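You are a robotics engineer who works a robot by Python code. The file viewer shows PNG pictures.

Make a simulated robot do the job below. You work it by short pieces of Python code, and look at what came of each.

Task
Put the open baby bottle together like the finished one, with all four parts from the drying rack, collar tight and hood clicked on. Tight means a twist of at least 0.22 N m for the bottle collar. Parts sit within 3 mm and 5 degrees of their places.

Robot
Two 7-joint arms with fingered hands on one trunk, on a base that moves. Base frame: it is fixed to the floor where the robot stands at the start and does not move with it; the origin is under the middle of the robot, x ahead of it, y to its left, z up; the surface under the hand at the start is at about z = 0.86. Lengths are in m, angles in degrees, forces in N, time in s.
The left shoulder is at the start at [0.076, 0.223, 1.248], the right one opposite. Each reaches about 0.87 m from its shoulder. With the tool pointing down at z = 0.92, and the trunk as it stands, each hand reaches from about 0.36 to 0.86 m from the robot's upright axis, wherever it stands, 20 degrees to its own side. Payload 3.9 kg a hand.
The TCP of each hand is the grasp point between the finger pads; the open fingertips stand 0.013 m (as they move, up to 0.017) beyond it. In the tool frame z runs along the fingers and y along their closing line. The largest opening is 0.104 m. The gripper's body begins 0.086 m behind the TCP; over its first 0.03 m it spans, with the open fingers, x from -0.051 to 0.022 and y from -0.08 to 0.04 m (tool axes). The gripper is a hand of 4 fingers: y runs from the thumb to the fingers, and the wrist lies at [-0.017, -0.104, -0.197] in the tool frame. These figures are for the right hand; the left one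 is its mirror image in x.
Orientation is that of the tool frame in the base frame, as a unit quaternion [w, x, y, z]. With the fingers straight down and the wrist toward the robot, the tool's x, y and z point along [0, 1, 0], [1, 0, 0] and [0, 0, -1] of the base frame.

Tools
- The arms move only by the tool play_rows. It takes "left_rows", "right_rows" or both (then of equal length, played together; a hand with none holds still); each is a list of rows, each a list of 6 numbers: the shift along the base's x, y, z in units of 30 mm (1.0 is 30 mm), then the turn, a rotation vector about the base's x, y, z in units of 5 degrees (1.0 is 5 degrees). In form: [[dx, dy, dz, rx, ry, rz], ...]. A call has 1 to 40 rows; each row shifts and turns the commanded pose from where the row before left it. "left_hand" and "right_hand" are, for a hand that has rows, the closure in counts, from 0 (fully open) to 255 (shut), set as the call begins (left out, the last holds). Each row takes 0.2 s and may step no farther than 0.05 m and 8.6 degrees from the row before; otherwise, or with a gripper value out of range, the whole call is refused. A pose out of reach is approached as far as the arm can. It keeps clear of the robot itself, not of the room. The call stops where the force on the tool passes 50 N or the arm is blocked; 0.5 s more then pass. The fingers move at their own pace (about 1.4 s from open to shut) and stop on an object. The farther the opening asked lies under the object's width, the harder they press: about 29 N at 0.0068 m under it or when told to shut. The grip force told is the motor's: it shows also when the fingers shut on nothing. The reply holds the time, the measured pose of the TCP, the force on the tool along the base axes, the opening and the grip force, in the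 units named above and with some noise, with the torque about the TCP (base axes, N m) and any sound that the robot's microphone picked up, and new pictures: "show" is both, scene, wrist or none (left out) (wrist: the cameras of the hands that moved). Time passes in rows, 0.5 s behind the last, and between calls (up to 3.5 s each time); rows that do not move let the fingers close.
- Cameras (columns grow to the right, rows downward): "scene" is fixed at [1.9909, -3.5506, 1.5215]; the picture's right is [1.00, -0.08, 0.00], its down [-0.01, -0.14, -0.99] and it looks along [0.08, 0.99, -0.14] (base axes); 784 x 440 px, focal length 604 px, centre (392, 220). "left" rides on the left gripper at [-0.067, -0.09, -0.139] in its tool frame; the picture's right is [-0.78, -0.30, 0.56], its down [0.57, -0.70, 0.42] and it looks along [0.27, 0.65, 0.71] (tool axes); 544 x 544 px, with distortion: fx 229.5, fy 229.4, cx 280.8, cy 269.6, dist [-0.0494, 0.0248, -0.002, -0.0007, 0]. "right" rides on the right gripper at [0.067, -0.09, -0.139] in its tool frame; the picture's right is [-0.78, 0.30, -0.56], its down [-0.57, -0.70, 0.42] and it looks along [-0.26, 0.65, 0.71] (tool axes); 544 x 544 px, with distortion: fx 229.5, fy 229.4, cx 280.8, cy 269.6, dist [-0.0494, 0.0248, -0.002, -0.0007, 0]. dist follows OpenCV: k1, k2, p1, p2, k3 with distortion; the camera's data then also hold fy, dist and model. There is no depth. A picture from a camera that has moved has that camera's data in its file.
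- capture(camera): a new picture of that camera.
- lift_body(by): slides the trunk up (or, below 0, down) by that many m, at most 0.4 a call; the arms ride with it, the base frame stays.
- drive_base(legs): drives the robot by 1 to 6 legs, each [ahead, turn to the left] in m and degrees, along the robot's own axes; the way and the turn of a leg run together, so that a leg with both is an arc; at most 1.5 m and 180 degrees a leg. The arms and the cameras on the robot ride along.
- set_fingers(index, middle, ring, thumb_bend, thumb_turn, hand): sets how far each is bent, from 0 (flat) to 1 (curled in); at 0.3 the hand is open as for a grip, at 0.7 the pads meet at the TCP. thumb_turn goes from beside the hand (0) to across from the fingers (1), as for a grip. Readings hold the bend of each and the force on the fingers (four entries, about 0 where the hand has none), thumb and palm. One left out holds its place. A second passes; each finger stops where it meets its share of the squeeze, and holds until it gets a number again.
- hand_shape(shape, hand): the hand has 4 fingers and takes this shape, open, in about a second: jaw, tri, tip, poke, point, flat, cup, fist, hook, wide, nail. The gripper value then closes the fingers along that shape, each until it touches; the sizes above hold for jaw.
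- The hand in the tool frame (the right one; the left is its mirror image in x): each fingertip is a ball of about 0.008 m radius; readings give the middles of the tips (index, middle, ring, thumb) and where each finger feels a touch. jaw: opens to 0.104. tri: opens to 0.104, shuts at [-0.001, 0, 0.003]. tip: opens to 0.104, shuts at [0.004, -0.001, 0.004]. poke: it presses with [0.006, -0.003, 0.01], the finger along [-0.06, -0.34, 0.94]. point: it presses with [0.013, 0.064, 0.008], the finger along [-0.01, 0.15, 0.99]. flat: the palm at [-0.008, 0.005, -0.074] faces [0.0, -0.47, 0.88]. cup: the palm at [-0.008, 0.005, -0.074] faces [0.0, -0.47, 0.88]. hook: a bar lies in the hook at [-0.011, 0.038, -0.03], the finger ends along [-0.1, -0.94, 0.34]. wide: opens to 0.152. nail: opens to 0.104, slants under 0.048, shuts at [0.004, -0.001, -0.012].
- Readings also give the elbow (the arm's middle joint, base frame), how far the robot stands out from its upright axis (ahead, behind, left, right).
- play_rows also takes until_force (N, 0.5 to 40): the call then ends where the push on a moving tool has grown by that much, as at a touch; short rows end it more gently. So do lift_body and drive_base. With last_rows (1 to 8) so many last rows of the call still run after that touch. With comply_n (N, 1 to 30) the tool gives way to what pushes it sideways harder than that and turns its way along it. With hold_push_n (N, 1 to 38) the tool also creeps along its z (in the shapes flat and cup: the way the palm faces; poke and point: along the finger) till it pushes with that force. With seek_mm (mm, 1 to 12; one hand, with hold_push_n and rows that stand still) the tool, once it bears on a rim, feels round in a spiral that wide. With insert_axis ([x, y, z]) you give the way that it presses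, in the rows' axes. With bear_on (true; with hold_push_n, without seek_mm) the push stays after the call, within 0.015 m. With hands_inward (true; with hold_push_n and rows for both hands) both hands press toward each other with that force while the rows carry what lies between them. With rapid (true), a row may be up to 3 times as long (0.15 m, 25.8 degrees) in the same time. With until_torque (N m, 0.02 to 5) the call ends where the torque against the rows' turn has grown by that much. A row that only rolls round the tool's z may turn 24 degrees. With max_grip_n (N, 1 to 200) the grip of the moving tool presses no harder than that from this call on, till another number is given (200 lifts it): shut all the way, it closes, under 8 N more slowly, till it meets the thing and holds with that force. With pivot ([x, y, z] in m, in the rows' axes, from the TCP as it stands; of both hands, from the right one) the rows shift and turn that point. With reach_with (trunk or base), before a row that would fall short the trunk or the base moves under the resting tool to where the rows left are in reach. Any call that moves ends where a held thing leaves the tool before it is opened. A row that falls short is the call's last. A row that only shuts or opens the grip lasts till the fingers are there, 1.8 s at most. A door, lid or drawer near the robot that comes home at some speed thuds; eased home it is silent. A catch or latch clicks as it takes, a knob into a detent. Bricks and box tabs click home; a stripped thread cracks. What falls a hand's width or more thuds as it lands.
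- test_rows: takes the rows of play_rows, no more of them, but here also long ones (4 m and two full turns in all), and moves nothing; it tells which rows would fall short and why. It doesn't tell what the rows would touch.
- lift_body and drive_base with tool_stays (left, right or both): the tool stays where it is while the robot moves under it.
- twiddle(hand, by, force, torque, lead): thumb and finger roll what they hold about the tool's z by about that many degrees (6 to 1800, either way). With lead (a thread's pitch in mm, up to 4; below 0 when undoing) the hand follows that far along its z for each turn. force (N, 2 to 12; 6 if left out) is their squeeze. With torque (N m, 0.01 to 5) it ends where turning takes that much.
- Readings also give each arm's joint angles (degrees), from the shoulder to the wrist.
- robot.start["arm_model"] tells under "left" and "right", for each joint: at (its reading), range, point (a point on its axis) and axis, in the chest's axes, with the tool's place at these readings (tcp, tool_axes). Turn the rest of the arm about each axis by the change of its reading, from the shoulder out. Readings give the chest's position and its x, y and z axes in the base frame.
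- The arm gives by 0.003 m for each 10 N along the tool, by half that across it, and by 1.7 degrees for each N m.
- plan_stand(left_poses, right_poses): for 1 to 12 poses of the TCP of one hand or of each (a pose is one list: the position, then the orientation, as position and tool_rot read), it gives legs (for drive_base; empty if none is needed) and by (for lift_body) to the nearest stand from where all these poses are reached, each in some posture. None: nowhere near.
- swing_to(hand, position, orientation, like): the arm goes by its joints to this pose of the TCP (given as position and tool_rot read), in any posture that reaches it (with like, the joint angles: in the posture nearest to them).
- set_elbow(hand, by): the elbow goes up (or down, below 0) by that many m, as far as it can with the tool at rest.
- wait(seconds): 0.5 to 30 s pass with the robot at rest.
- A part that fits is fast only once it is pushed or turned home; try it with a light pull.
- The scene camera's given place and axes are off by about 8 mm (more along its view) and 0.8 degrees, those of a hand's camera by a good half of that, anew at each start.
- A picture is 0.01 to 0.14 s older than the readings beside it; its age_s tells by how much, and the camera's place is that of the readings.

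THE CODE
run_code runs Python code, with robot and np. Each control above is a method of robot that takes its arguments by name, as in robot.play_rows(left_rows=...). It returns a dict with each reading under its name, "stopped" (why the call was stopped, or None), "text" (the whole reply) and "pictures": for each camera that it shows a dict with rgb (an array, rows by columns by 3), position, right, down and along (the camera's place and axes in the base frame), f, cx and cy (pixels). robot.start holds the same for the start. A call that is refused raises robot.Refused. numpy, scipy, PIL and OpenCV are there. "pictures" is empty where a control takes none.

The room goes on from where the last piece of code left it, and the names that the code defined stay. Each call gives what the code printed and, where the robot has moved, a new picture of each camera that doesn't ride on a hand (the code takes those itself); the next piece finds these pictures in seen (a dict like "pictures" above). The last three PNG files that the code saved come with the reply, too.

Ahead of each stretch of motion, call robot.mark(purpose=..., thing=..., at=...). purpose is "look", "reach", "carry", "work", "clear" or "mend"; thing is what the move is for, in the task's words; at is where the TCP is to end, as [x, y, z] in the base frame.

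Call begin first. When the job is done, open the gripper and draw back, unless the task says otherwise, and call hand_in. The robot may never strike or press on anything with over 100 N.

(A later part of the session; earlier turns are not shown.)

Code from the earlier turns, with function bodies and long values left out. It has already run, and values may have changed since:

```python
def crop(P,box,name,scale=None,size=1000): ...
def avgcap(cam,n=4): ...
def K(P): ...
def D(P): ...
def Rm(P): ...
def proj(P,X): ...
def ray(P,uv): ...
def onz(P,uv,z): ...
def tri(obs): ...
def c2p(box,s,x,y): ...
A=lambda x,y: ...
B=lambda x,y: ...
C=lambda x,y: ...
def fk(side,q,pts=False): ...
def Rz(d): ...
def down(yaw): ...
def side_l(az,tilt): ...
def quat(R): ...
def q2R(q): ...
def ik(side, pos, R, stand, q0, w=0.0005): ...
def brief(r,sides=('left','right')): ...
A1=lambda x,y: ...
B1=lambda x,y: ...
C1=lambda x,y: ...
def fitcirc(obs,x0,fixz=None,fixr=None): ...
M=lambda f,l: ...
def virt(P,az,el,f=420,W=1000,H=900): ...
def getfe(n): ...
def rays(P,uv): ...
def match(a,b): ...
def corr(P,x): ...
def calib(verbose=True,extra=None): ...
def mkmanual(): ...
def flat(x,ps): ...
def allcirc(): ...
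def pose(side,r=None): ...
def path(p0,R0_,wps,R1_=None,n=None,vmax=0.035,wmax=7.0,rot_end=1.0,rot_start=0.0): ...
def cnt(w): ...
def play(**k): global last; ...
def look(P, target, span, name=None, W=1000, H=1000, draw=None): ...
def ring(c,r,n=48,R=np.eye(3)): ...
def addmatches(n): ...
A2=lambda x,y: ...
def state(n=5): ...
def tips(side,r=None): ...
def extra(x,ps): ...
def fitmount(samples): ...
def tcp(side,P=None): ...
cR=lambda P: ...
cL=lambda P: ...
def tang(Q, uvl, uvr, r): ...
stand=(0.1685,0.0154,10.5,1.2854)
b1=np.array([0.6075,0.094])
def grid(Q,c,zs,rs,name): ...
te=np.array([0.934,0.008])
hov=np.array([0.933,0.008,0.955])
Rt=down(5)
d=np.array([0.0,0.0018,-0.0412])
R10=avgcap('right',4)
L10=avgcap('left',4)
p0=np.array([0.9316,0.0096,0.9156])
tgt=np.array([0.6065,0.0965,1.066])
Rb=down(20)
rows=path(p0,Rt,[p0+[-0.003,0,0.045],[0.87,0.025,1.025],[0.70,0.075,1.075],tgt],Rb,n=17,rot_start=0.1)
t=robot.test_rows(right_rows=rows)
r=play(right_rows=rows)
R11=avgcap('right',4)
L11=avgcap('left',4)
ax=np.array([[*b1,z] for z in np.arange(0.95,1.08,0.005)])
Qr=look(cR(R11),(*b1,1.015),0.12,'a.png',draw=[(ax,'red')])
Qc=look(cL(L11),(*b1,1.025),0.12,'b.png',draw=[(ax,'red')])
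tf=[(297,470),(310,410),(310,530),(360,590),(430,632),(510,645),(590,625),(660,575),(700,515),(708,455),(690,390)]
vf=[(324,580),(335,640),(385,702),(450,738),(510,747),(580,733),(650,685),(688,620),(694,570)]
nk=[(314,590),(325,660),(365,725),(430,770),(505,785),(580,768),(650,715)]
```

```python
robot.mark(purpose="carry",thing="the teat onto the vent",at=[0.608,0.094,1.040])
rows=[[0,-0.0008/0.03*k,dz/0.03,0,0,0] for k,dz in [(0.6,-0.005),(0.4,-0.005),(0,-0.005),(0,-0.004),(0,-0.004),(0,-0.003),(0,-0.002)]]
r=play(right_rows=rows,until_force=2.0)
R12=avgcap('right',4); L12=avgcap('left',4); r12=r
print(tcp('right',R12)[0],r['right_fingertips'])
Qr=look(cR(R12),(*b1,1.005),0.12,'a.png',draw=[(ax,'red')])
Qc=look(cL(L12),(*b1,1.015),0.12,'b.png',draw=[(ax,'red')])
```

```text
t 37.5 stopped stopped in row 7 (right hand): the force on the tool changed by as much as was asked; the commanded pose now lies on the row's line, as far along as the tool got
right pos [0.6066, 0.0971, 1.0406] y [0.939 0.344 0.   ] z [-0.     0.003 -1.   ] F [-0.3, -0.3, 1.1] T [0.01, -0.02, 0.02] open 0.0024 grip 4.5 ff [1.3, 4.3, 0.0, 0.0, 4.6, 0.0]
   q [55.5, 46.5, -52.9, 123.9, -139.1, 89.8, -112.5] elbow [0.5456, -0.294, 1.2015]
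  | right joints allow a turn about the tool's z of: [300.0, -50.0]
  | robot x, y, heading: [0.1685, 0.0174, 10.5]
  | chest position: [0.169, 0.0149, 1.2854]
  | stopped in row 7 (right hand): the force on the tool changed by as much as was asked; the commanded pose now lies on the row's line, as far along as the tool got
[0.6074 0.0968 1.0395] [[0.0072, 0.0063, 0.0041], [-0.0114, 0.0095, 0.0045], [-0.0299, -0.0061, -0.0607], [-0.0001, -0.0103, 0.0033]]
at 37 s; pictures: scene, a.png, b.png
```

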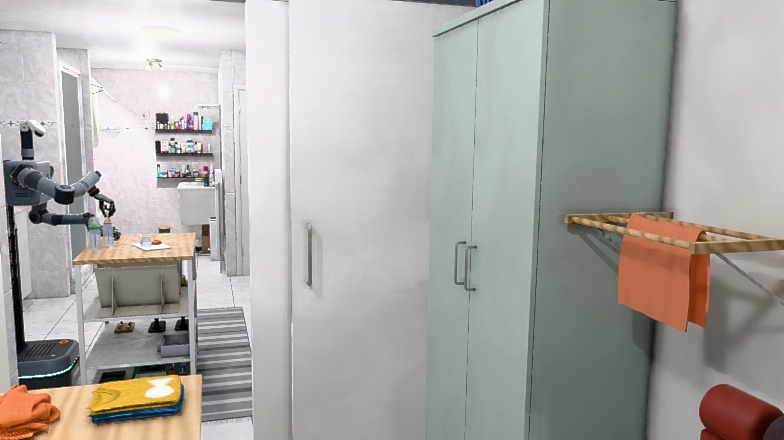

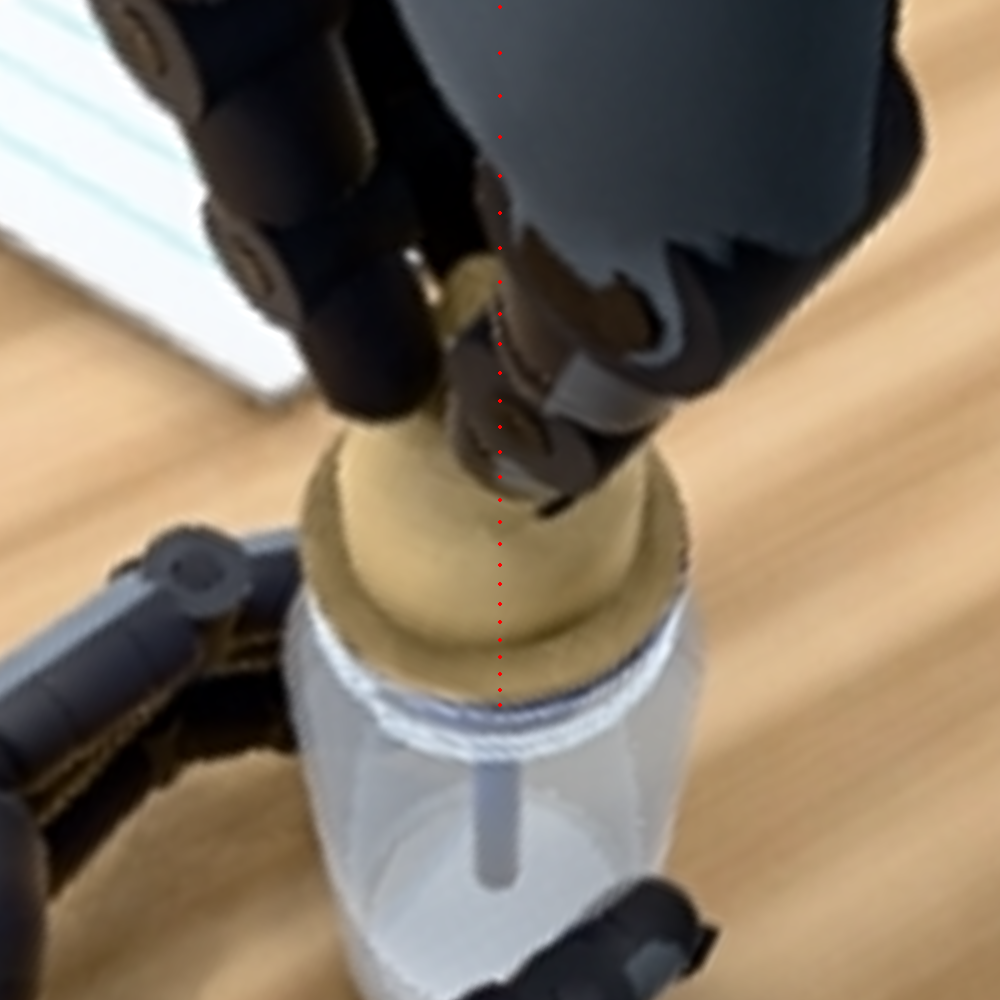

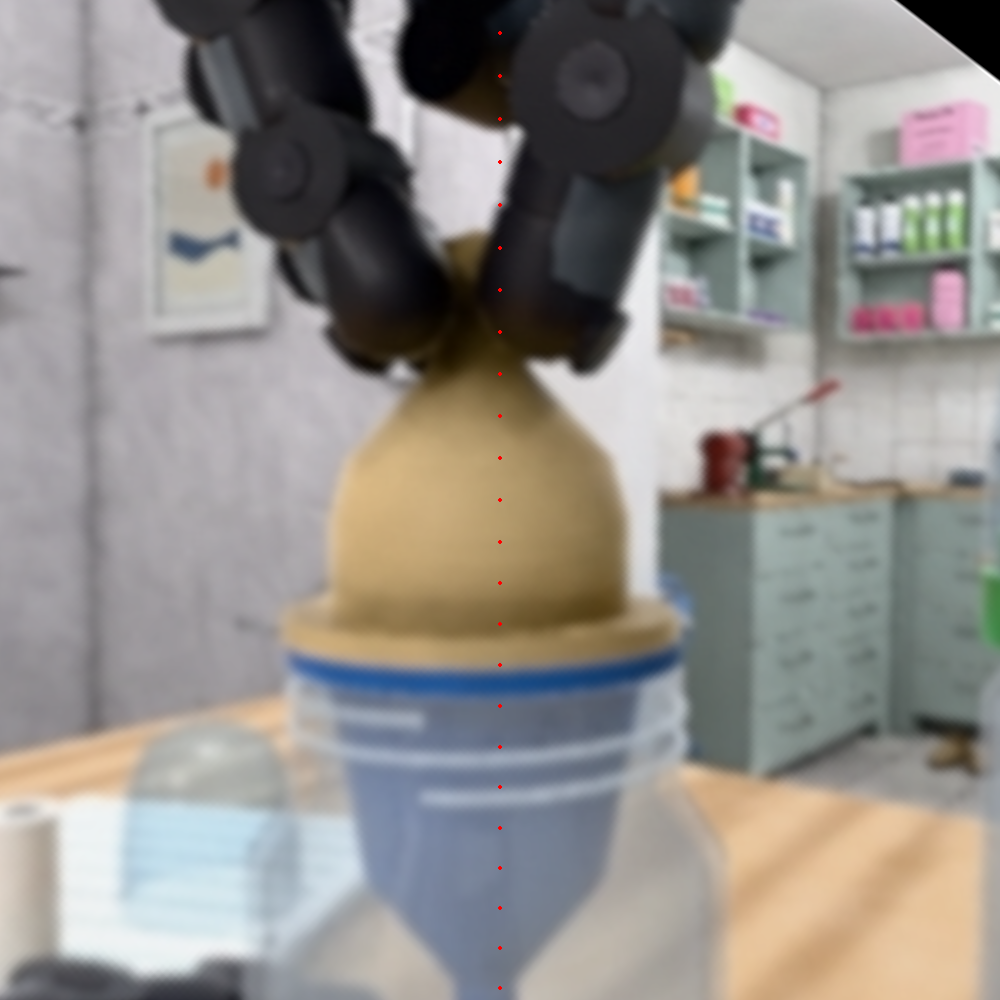

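```python
p=np.array([0.6066,0.0962,1.040]); co=np.array([0.8868,0.0843])
Rc=down(12); hov=np.array([*co,0.928])
rows=path(p,Rb,[p+[0.003,0,0.03],[0.68,0.093,1.085],[0.85,0.086,1.0],hov],Rc,n=14,rot_start=0.1)
print(robot.test_rows(right_rows=rows)['text'])
robot.mark(purpose="clear",thing="the teat",at=(p+[0.003,0,0.03]).round(4).tolist())
r=play(right_rows=[[0]*6],right_hand=cnt(0.028))
robot.mark(purpose="reach",thing="the collar",at=hov.tolist())
r=play(right_rows=rows,right_hand=cnt(0.074)); cmdR=(hov,Rc)
R13=avgcap('right',4); L13=avgcap('left',4); r13=r
print(tcp('right',R13)[0],r['right_fingertips'])
dr=[(ring([*co,0.871],0.029),'red'),(ring([*co,0.885],0.029),'yellow'),(ring([*co,0.894],0.0182),'blue')]
Qr=look(cR(R13),(*co,0.885),0.14,'a.png',draw=dr)
Qc=look(cL(L13),(*co,0.9),0.14,'b.png',draw=dr)
Qt=look(cL(L13),(*b1,1.015),0.12,'c.png',draw=[(ax,'red')])
```

```text
every row is in reach
right fingertips at the last pose, as now bent (base frame): [[0.893, 0.092, 0.926], [0.899, 0.075, 0.926], [0.888, 0.053, 0.991], [0.878, 0.082, 0.927]]
t 39.2 stopped None
right pos [0.6068, 0.0971, 1.0403] y [0.939 0.344 0.   ] z [-0.     0.003 -1.   ] F [0.8, 0.1, 0.4] T [-0.03, 0.05, 0.05] open 0.0266 grip 0.0 ff [0.0, 0.1, 0.0, 0.0, 0.0, 0.0]
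   q [55.4, 46.5, -52.9, 123.9, -139.1, 89.8, -112.5] elbow [0.5441, -0.2974, 1.1983]
  | right joints allow a turn about the tool's z of: [300.0, -50.0]
  | robot x, y, heading: [0.1685, 0.0174, 10.5]
  | chest position: [0.1692, 0.015, 1.2854]
t 42.5 stopped None
right pos [0.889, 0.0868, 0.9281] y [ 0.977  0.211 -0.004] z [-0.004  0.001 -1.   ] F [0.0, -0.6, -0.6] T [0.02, 0.0, 0.01] open 0.0779 grip 0.0 ff [0.1, 0.0, 0.0, 0.0, 0.1, 0.1]
   q [60.5, 28.1, -52.5, 54.6, -138.4, 55.2, -141.9] elbow [0.5651, -0.2031, 1.1858]
  | right joints allow a turn about the tool's z of: [50.0, -20.0]
  | robot x, y, heading: [0.1685, 0.0174, 10.5]
  | chest position: [0.1694, 0.0149, 1.2852]
[0.8894 0.0866 0.9276] [[0.011, 0.044, 0.0052], [-0.0109, 0.0453, 0.004], [-0.0302, -0.0065, -0.0538], [0.0001, -0.0463, 0.0029]]
at 42 s; pictures: scene, a.png, b.png, c.png
```

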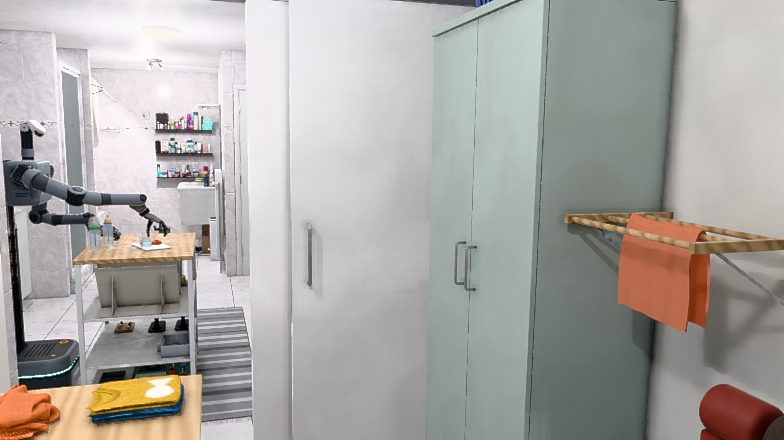

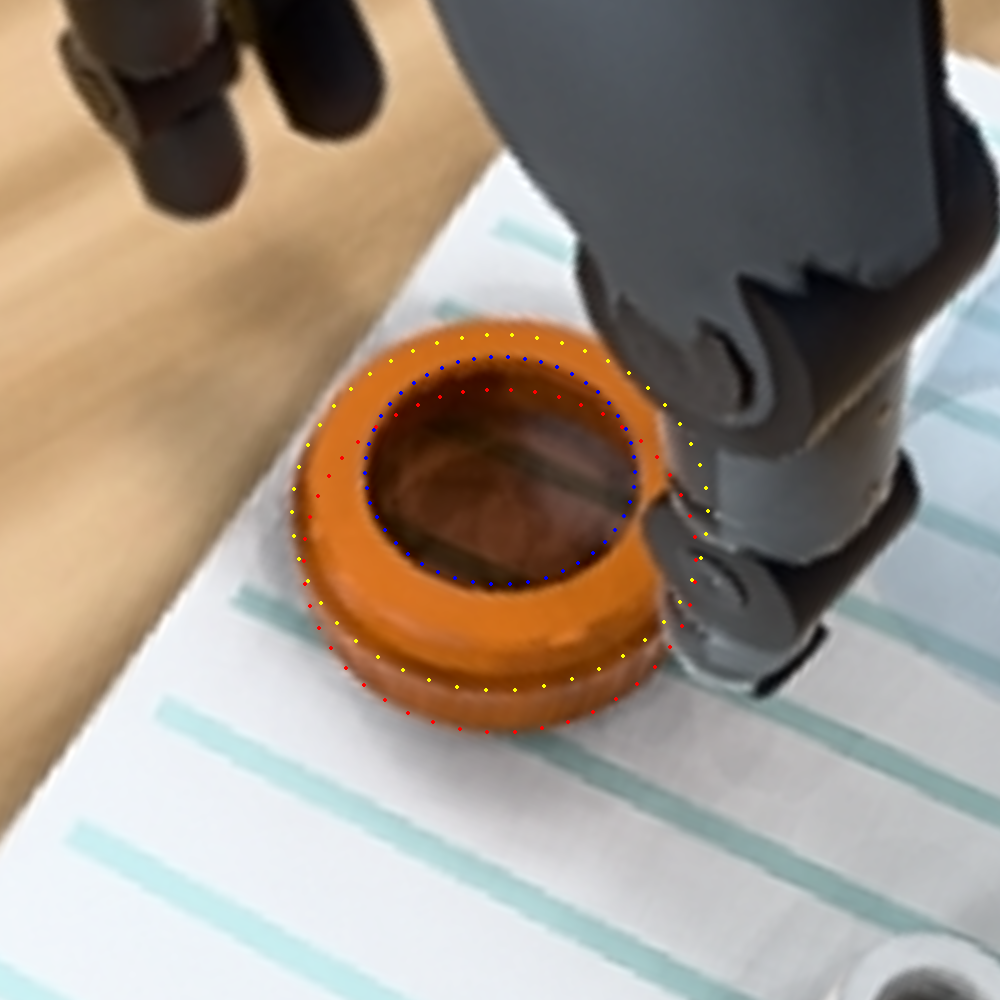

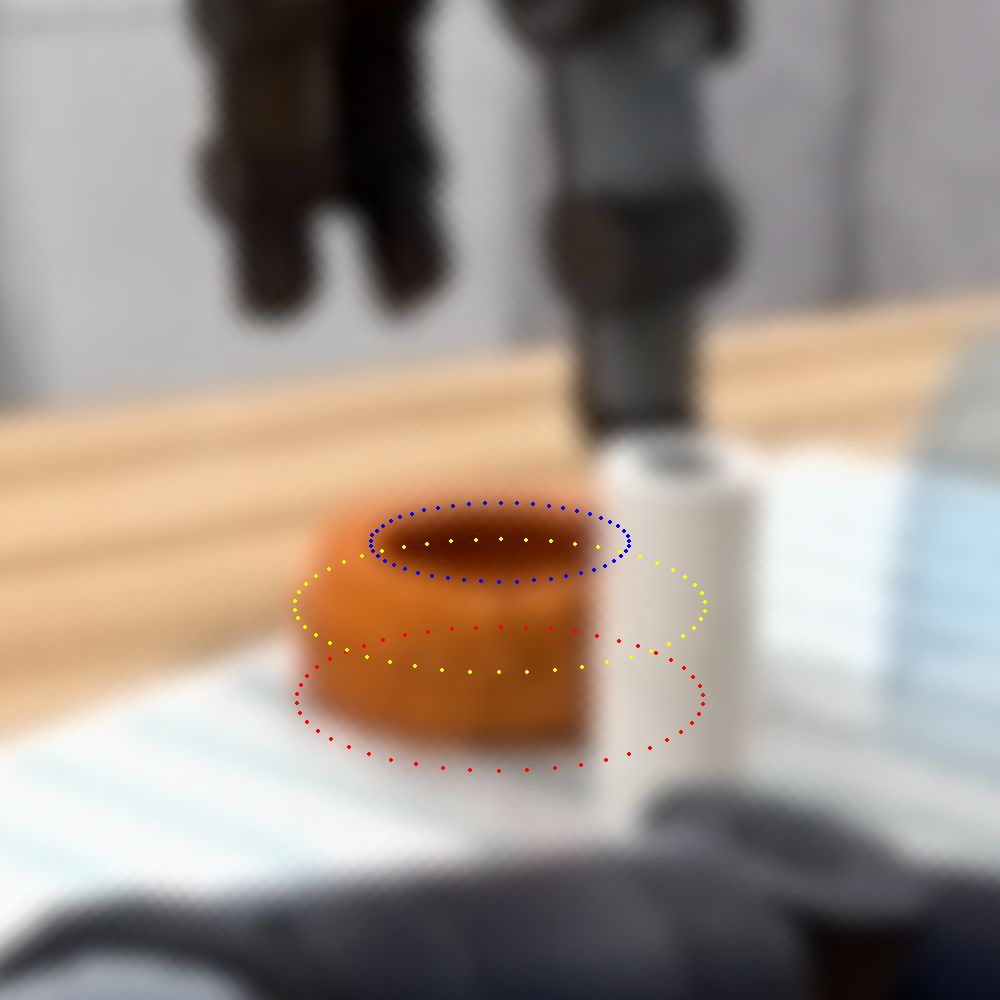

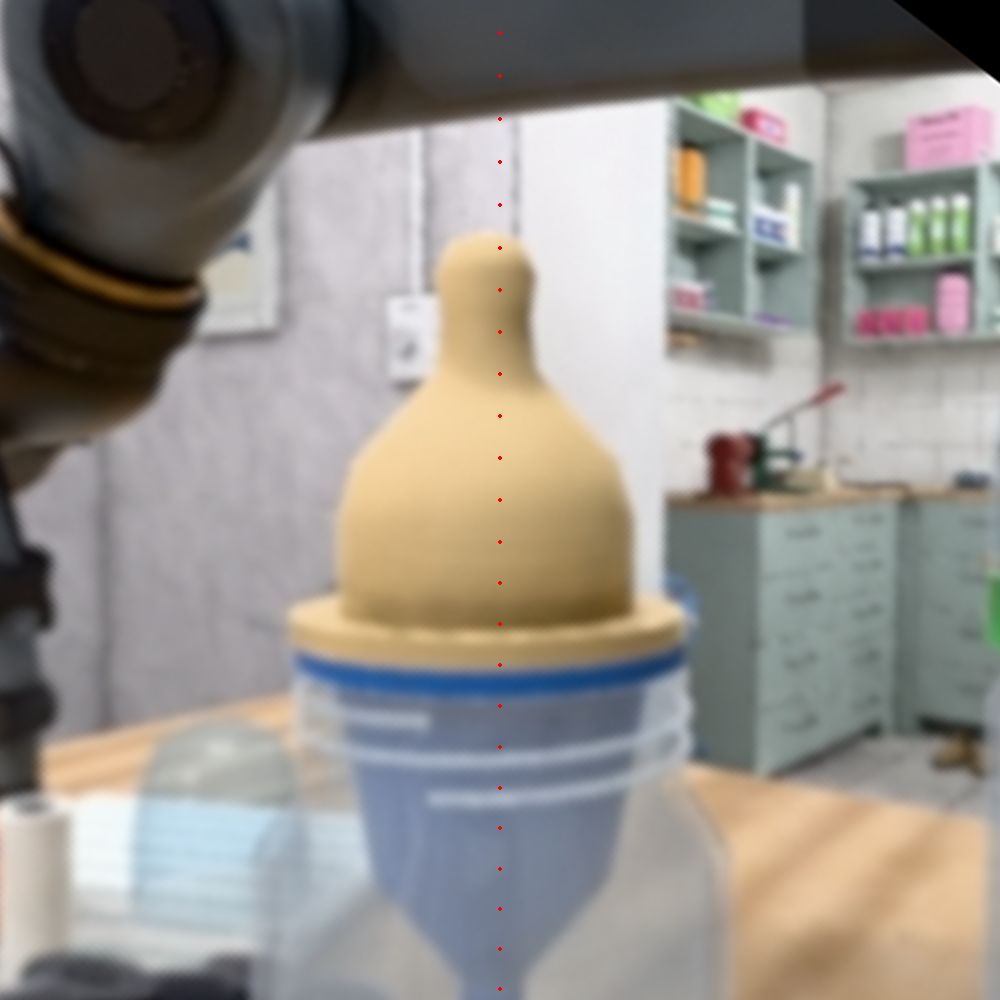

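```python
d=np.array([-0.0021,-0.002,-0.0413])
robot.mark(purpose="reach",thing="the collar",at=[0.887,0.0846,0.8865])
r=play(right_rows=path(hov,Rc,[hov+d],n=4))
r=play(right_rows=[[0]*6],right_hand=255,max_grip_n=14)
R14=avgcap('right',4); L14=avgcap('left',4); r14=r
print(tcp('right',R14)[0],r['right_fingertips'])
Qr=look(cR(R14),(*co,0.885),0.14,'a.png',draw=dr)
Qc=look(cL(L14),(*co,0.9),0.14,'b.png',draw=dr)
```

```text
t 43.8 stopped None
right pos [0.885, 0.0824, 0.8879] y [ 0.977  0.211 -0.004] z [-0.004  0.001 -1.   ] F [-0.2, 0.1, 0.1] T [0.03, -0.01, 0.02] open 0.0779 grip 0.0 ff [0.0, 0.0, 0.1, 0.0, 0.0, 0.1]
   q [58.6, 26.0, -54.1, 50.7, -139.6, 50.5, -141.6] elbow [0.5576, -0.1972, 1.1684]
  | right joints allow a turn about the tool's z of: [50.0, -10.0]
  | robot x, y, heading: [0.1685, 0.0174, 10.5]
  | chest position: [0.1694, 0.0148, 1.2852]
t 45.3 stopped None
right pos [0.885, 0.0823, 0.8883] y [ 0.978  0.208 -0.003] z [-0.003 -0.    -1.   ] F [0.5, 0.2, -0.1] T [0.02, -0.03, -0.01] open 0.0581 grip 0.1 ff [0.0, 0.2, 0.1, 0.0, 0.2, 0.0]
   q [58.6, 26.0, -54.1, 50.7, -139.6, 50.6, -141.6] elbow [0.5571, -0.197, 1.1714]
  | right joints allow a turn about the tool's z of: [50.0, -10.0]
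  | robot x, y, heading: [0.1685, 0.0174, 10.5]
  | chest position: [0.1692, 0.015, 1.2852]
[0.8862 0.0831 0.8873] [[0.0099, 0.0321, 0.0044], [-0.0108, 0.0312, 0.0036], [-0.0302, -0.0065, -0.0538], [0.0, -0.0424, 0.0026]]
at 45 s; pictures: scene, a.png, b.png
```

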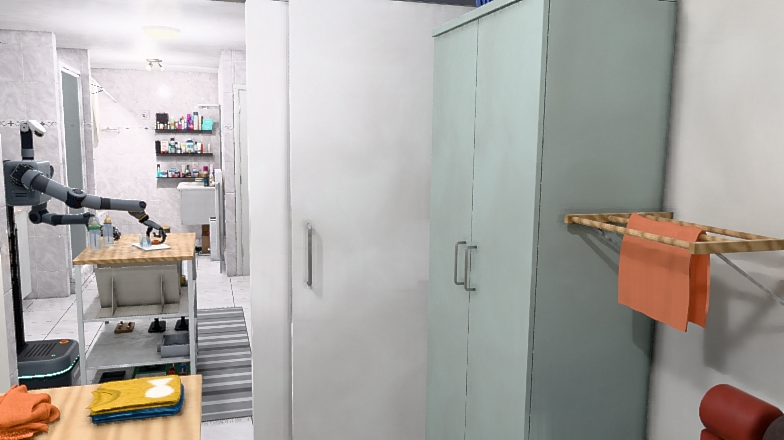

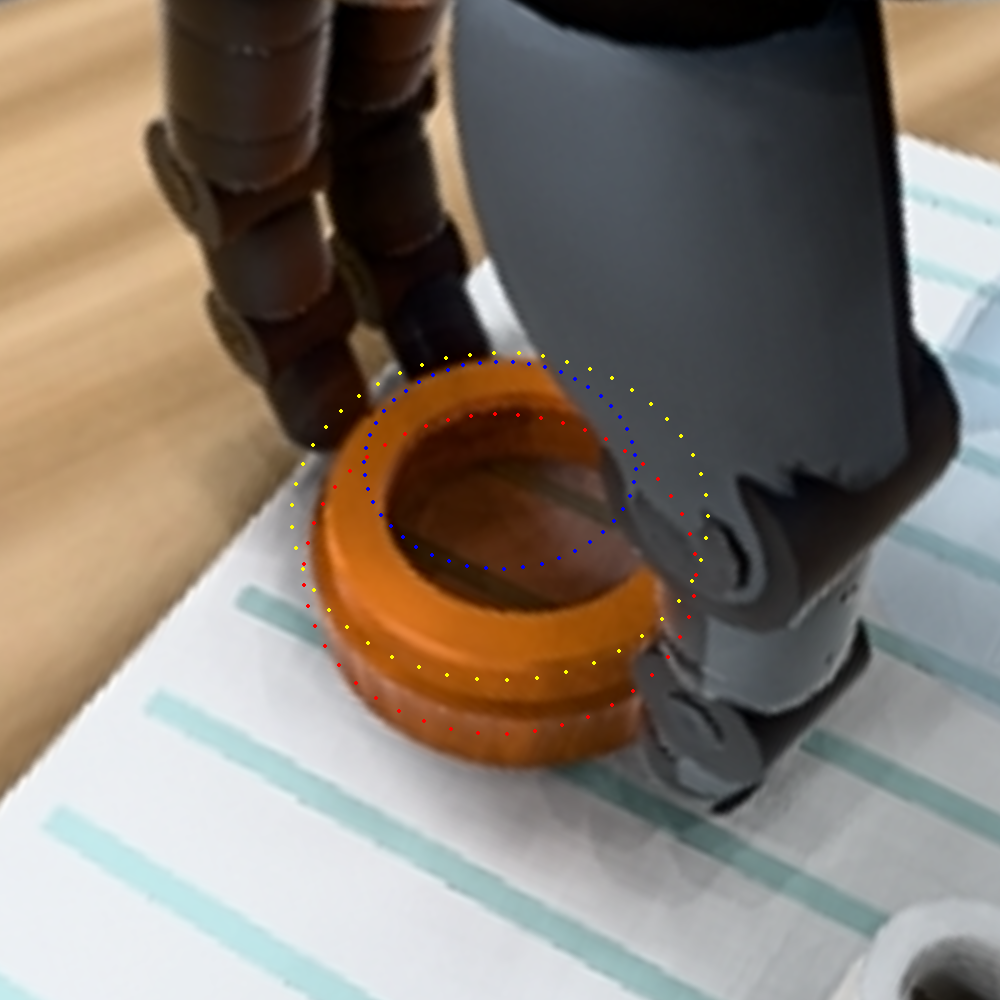

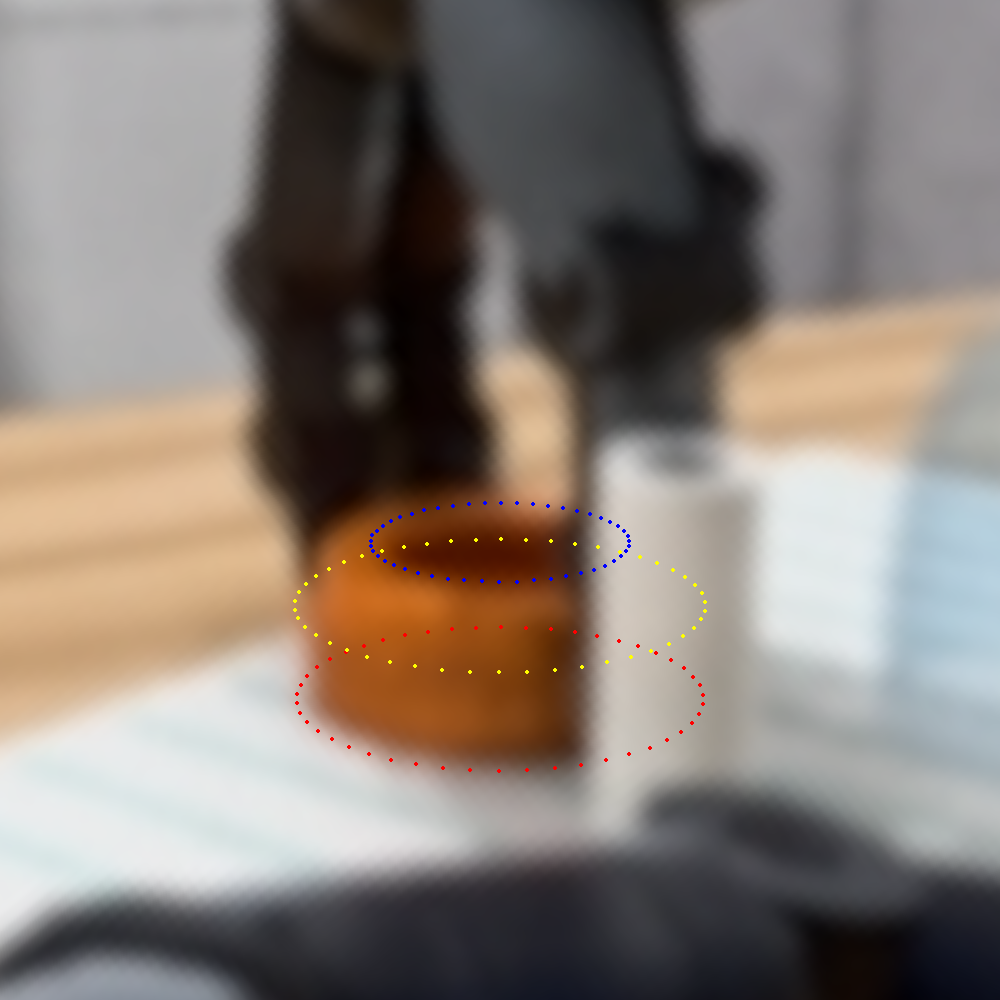

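```python
r=robot.wait(seconds=0.5); last=r; brief(r,['right']); print(r['right_fingertips'],r['right_bend']); print([k for k in r if 'touch' in k])
R14=avgcap('right',4); L14=avgcap('left',4); r14=r
Qr=look(cR(R14),(*co,0.885),0.14,'a.png',draw=dr)
```

```text
t 45.8 stopped None
right pos [0.885, 0.0823, 0.8883] y [ 0.978  0.208 -0.003] z [-0.003 -0.    -1.   ] F [0.5, -0.3, -0.1] T [0.0, -0.01, 0.0] open 0.054 grip 13.4 ff [2.2, 1.8, 0.0, 0.0, 4.2, 0.1]
   q [58.6, 26.0, -54.1, 50.7, -139.6, 50.6, -141.6] elbow [0.5571, -0.197, 1.1714]
  | robot x, y, heading: [0.1685, 0.0174, 10.5]
  | chest position: [0.1692, 0.015, 1.2852]
[[0.0085, 0.0291, 0.0037], [-0.0107, 0.0293, 0.0046], [-0.0308, -0.0068, -0.0551], [0.0001, -0.0407, 0.0032]] [0.54, 0.54, 0.96, 0.45, 0.99]
['left_touch', 'right_touch']
at 46 s; pictures: scene, a.png
```

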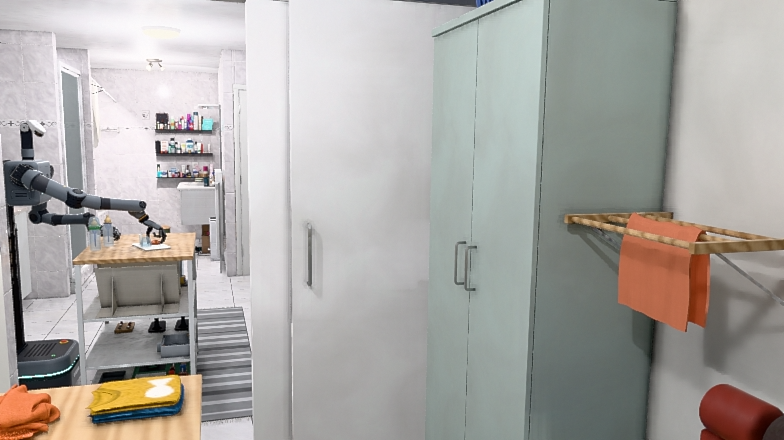

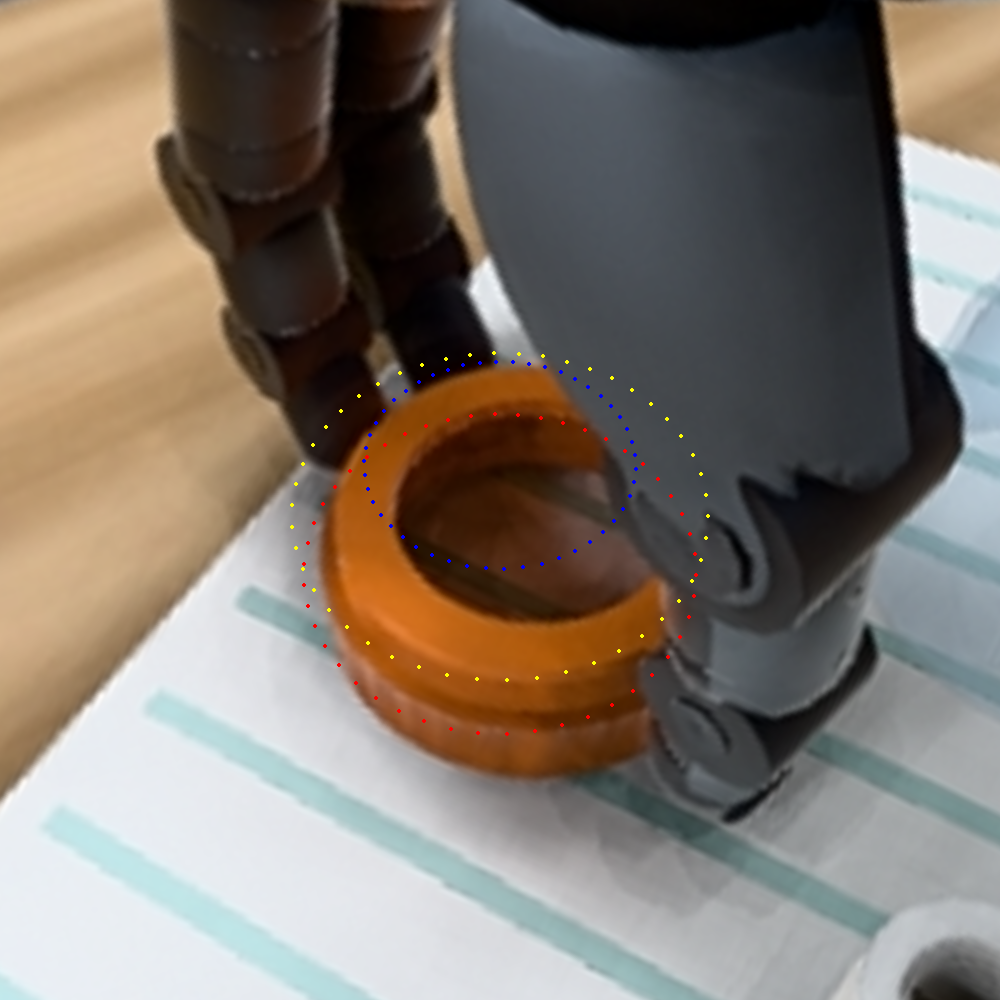

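```python
print(last['right_touch'],last['left_touch'])
p0=np.array([0.8855,0.0827,0.8878]); Rs=down(58)
cc=np.array([-0.0005,-0.006,0.0])   # collar centre in the tool frame
bc=np.array([0.6075,0.0937])
tgt=np.array([*bc,1.078])-Rs@cc
rows=path(p0,Rc,[p0+[-0.003,0,0.05],[0.84,0.086,1.02],[0.70,0.094,1.085],tgt],Rs,n=17,rot_start=0.25)
t=robot.test_rows(right_rows=rows); print(t['text'])
q=np.array(last['right_joint angles'])
np.set_printoptions(precision=3)
for yaw in [58,30,0,-30,-60,-90,-120,-150,-180]:
    q,e,er,P=ik('right',np.array([*bc,0.998])-down(yaw)@cc,down(yaw),stand,q)
    print(yaw,q.round(),round(e,4),round(er,1),'elbow',P[3],'wrist',P[5])
np.set_printoptions(precision=4)
```

```text
[[0.0081, 0.023, 0.0047], [-0.0101, 0.0229, 0.0037], None, [0.0002, -0.0339, 0.0027]] [[-0.0092, 0.0232, 0.0025], [0.011, 0.0241, 0.0023], [0.0324, 0.0232, 0.0012], [-0.0003, -0.0328, 0.0007]]
every row is in reach
right fingertips at the last pose, as now bent (base frame): [[0.618, 0.128, 1.075], [0.635, 0.117, 1.075], [0.632, 0.077, 1.134], [0.588, 0.064, 1.076]]
58 [  51.   55.  -57.  116. -122.   58. -157.] 0.0 0.0 elbow [ 0.524 -0.338  1.203] wrist [0.569 0.002 1.195]
30 [  49.   48.  -54.  121. -141.   78. -124.] 0.0 0.0 elbow [ 0.529 -0.314  1.181] wrist [0.53  0.03  1.195]
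0 [  50.   37.  -55.  119. -152.  102.  -98.] 0.0 0.0 elbow [ 0.538 -0.265  1.157] wrist [0.509 0.077 1.195]
-30 [  68.   32.  -69.  107. -137.  113.  -61.] 0.0 0.0 elbow [ 0.575 -0.209  1.22 ] wrist [0.514 0.129 1.195]
-60 [  82.   27.  -81.   93. -113.  113.  -30.] 0.0 0.0 elbow [ 0.585 -0.16   1.273] wrist [0.544 0.171 1.195]
-90 [ 85.  24. -86.  80. -95. 113.  -7.] 0.0 0.0 elbow [ 0.583 -0.139  1.281] wrist [0.591 0.192 1.195]
-120 [ 81.  23. -83.  71. -84. 113.  15.] 0.0 0.0 elbow [ 0.582 -0.143  1.262] wrist [0.643 0.187 1.195]
-150 [ 76.  26. -79.  69. -74. 108.  39.] 0.0 0.0 elbow [ 0.581 -0.166  1.243] wrist [0.685 0.157 1.195]
-180 [ 70.  32. -74.  73. -68.  97.  63.] 0.0 0.0 elbow [ 0.577 -0.206  1.227] wrist [0.706 0.11  1.195]
at 46 s; pictures: scene
```

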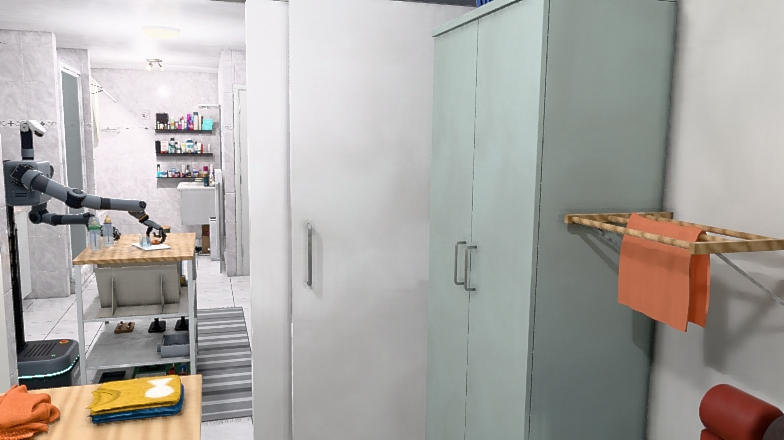

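```python
cc=np.array([-0.0007,-0.005,0.0])
tgt=np.array([*bc,1.030])-Rs@cc
rows=path(p0,Rc,[p0+[-0.003,0,0.05],[0.84,0.086,1.02],[0.69,0.096,1.088],tgt+[0,0,0.047],tgt],Rs,n=21,rot_start=0.22,rot_end=0.85)
t=robot.test_rows(right_rows=rows); print(t['text'].split('\n')[0])
robot.mark(purpose="carry",thing="the collar over the teat onto the bottle",at=tgt.round(4).tolist())
r=play(right_rows=rows)
R15=avgcap('right',4); L15=avgcap('left',4); r15=r
print(tgt,tcp('right',R15)[0],r['right_fingertips'],r['right_touch'])
Qr=look(cR(R15),(*b1,1.01),0.12,'a.png',draw=[(ax,'red')])
Qc=look(cL(L15),(*b1,1.015),0.12,'b.png',draw=[(ax,'red')])
```

```text
every row is in reach
t 50.6 stopped None
right pos [0.6093, 0.0963, 1.0305] y [0.529 0.849 0.001] z [-0.001  0.002 -1.   ] F [0.6, -0.1, 0.4] T [-0.03, 0.0, -0.03] open 0.0489 grip 13.6 ff [7.3, 7.3, 0.1, 0.0, 14.4, 0.1]
   q [48.8, 54.1, -49.6, 117.9, -119.2, 63.6, -159.4] elbow [0.524, -0.3402, 1.1955]
  | right joints allow a turn about the tool's z of: [340.0, -10.0]
  | robot x, y, heading: [0.1685, 0.0174, 10.5]
  | chest position: [0.1693, 0.0149, 1.2853]
[0.6096 0.0983 1.03  ] [0.6098 0.0967 1.0301] [[0.0091, 0.0264, 0.0035], [-0.0105, 0.0269, 0.0045], [-0.0293, -0.0057, -0.0636], [0.0001, -0.0407, 0.0032]] [[0.0085, 0.0217, 0.0031], [-0.0102, 0.0222, 0.0033], None, [0.0, -0.0349, 0.0028]]
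at 51 s; pictures: scene, a.png, b.png
```

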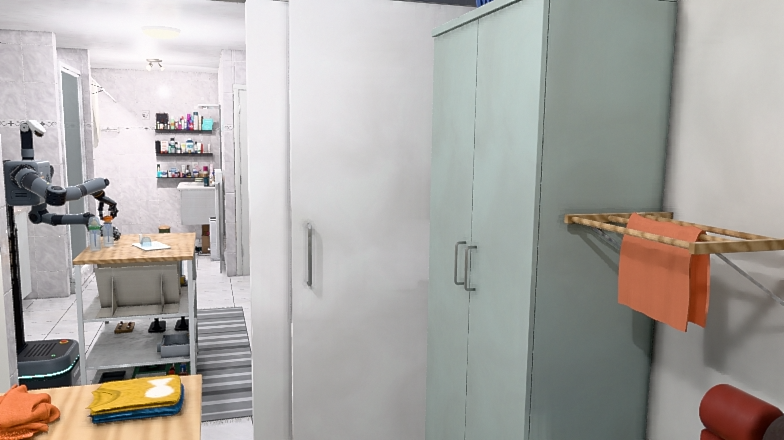

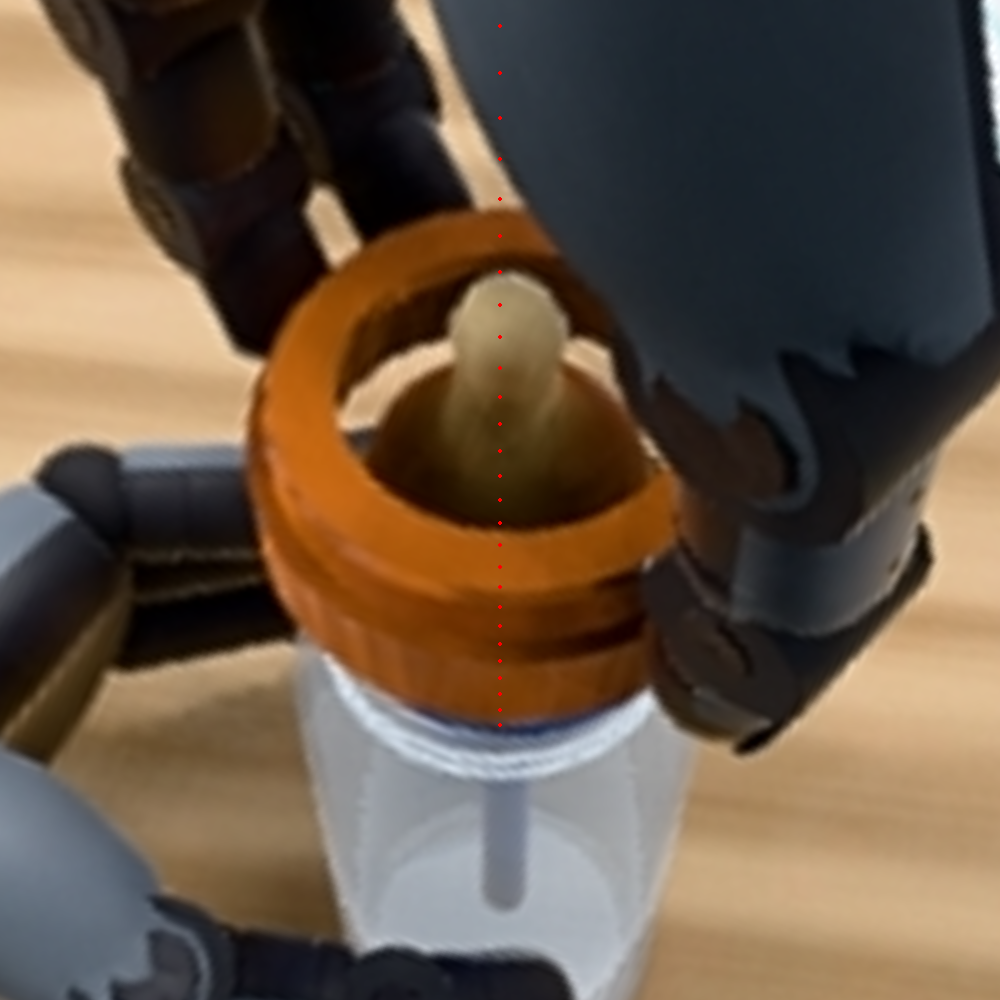

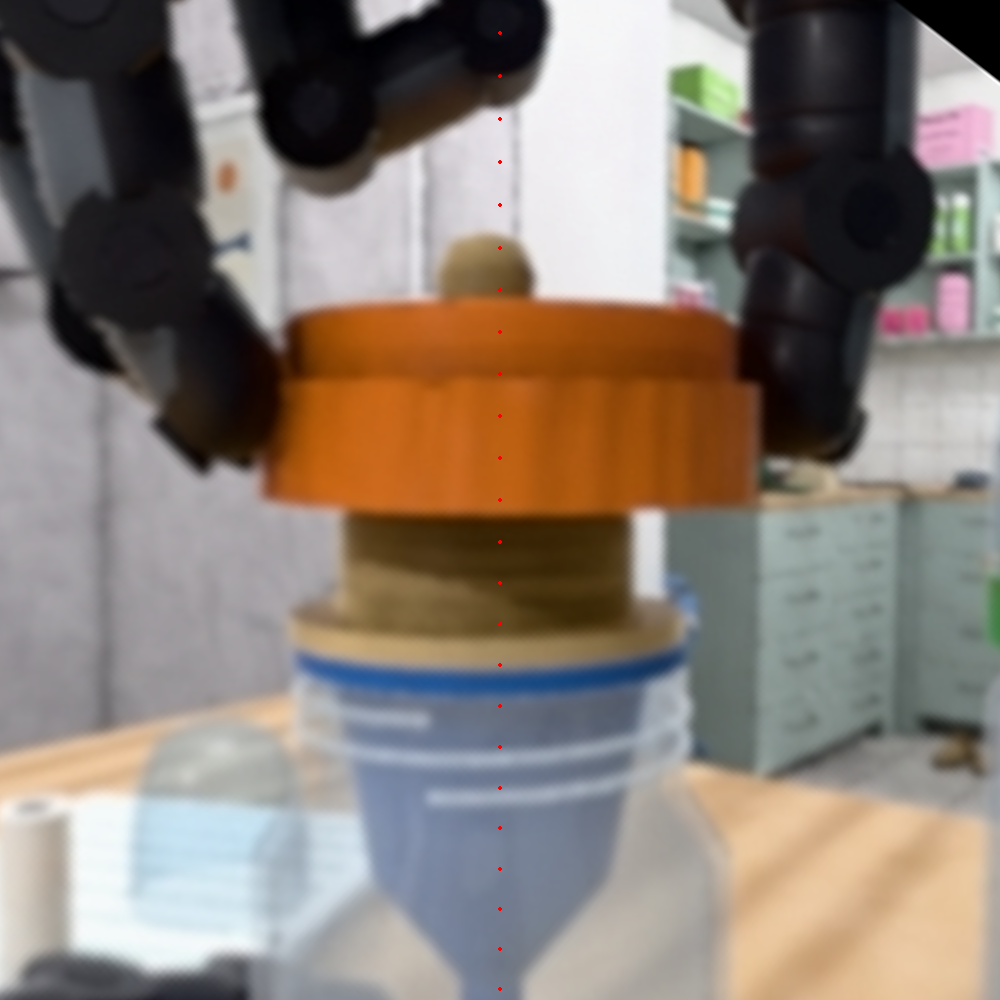

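```python
hole=[(335,400),(350,330),(410,275),(500,252),(345,445),(400,500),(470,527),(530,530),(600,515),(660,478)]
cb=[(262,560),(300,630),(370,690),(450,719),(520,725),(590,713),(645,690)]
nk=[(325,670),(365,725),(430,768),(505,781),(580,765),(640,722)]
for z in [1.0378,1.0388]: print('hole',fitcirc([(Qr,hole)],[0.61,0.09,1.0,0.018],fixz=z))
print('collar bottom',fitcirc([(Qr,cb)],[0.61,0.09,1.0,0.029],fixz=1.0152),fitcirc([(Qr,cb)],[0.61,0.09,1.0,0.029],fixz=1.0152,fixr=0.0295))
print('neck',fitcirc([(Qr,nk)],[0.61,0.09,1.0,0.023],fixz=0.987),fitcirc([(Qr,nk)],[0.61,0.09,1.0,0.023],fixz=0.987,fixr=0.0247))
print('nipple',tri([(Qr,(508,330)),(Qc,(487,280))]))
print('L collar',tang(Qc,(263,495),(762,495),0.0295),'neck',tang(Qc,(294,720),(695,720),0.0243),'teat',tang(Qc,(290,622),(686,622),0.0238))
p,R_=tcp('right',R15); print('from touch',p+R_@np.array([-0.0007,-0.006,0.003]))
print(Qc['right'],Qr['right'])
print('vent tip',onz(Qr,(503,895),0.884))
```

```text
hole (array([0.604 , 0.0912, 1.0378, 0.0187]), 0.16)
hole (array([0.6032, 0.0909, 1.0388, 0.0186]), 0.16)
collar bottom (array([0.6045, 0.092 , 1.0152, 0.0289]), 0.09) (array([0.6052, 0.092 , 1.0152, 0.0295]), 0.14)
neck (array([0.6056, 0.0933, 0.987 , 0.0238]), 0.16) (array([0.6066, 0.0935, 0.987 , 0.0247]), 0.26)
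nipple (array([0.6088, 0.094 , 1.0408]), [np.float64(0.0008443183358217266), np.float64(0.0008443183358217347)])
L collar [0.6073 0.0923] neck [0.6095 0.0932] teat [0.6095 0.0942]
from touch [0.6072 0.0913 1.0271]
[-0.6385 -0.7697  0.    ] [ 0.3461 -0.9382  0.    ]
vent tip [0.6061 0.0929 0.884 ]
at 51 s; pictures: none, as the robot has not moved
```

```python
robot.mark(purpose="carry",thing="the collar onto the bottle's neck",at=[0.6115,0.0983,1.003])
rows=[[0.0018/0.03*k,0.0016/0.03*k,dz/0.03,0,0,0] for k,dz in [(0.6,-0.003),(0.4,-0.003)]+[(0,-0.003)]*10]
r=play(right_rows=rows,until_force=4.0)
R16=avgcap('right',4); L16=avgcap('left',4); r16=r
print(tcp('right',R16)[0],r['right_fingertips'],r['right_touch'],r['left_contact_force'])
Qr=look(cR(R16),(*b1,1.0),0.12,'a.png',draw=[(ax,'red')])
Qc=look(cL(L16),(*b1,1.015),0.12,'b.png',draw=[(ax,'red')])
```

```text
t 52.9 stopped stopped in row 9 (right hand): the force on the tool changed by as much as was asked; the commanded pose now lies on the row's line, as far along as the tool got
right pos [0.6111, 0.0991, 1.0115] y [0.529 0.849 0.001] z [-0.001  0.002 -1.   ] F [0.1, 0.4, 0.2] T [-0.03, 0.01, 0.03] open 0.0492 grip 14.2 ff [7.2, 6.6, 0.0, 0.0, 13.6, 0.0]
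   q [47.7, 53.2, -51.3, 116.5, -121.2, 61.7, -159.7] elbow [0.5214, -0.3378, 1.192]
  | right joints allow a turn about the tool's z of: [340.0, -10.0]
  | robot x, y, heading: [0.1685, 0.0174, 10.5]
  | chest position: [0.1692, 0.0149, 1.2852]
  | stopped in row 9 (right hand): the force on the tool changed by as much as was asked; the commanded pose now lies on the row's line, as far along as the tool got
[0.6125 0.0999 1.0105] [[0.0091, 0.0264, 0.0035], [-0.0105, 0.0269, 0.0045], [-0.0293, -0.0057, -0.0636], [0.0001, -0.0407, 0.0032]] [[0.0082, 0.0222, 0.0037], [-0.0099, 0.0219, 0.0045], None, [0.0001, -0.0358, 0.0032]] [0.7, 0.2, 0.5]
at 53 s; pictures: scene, a.png, b.png
```

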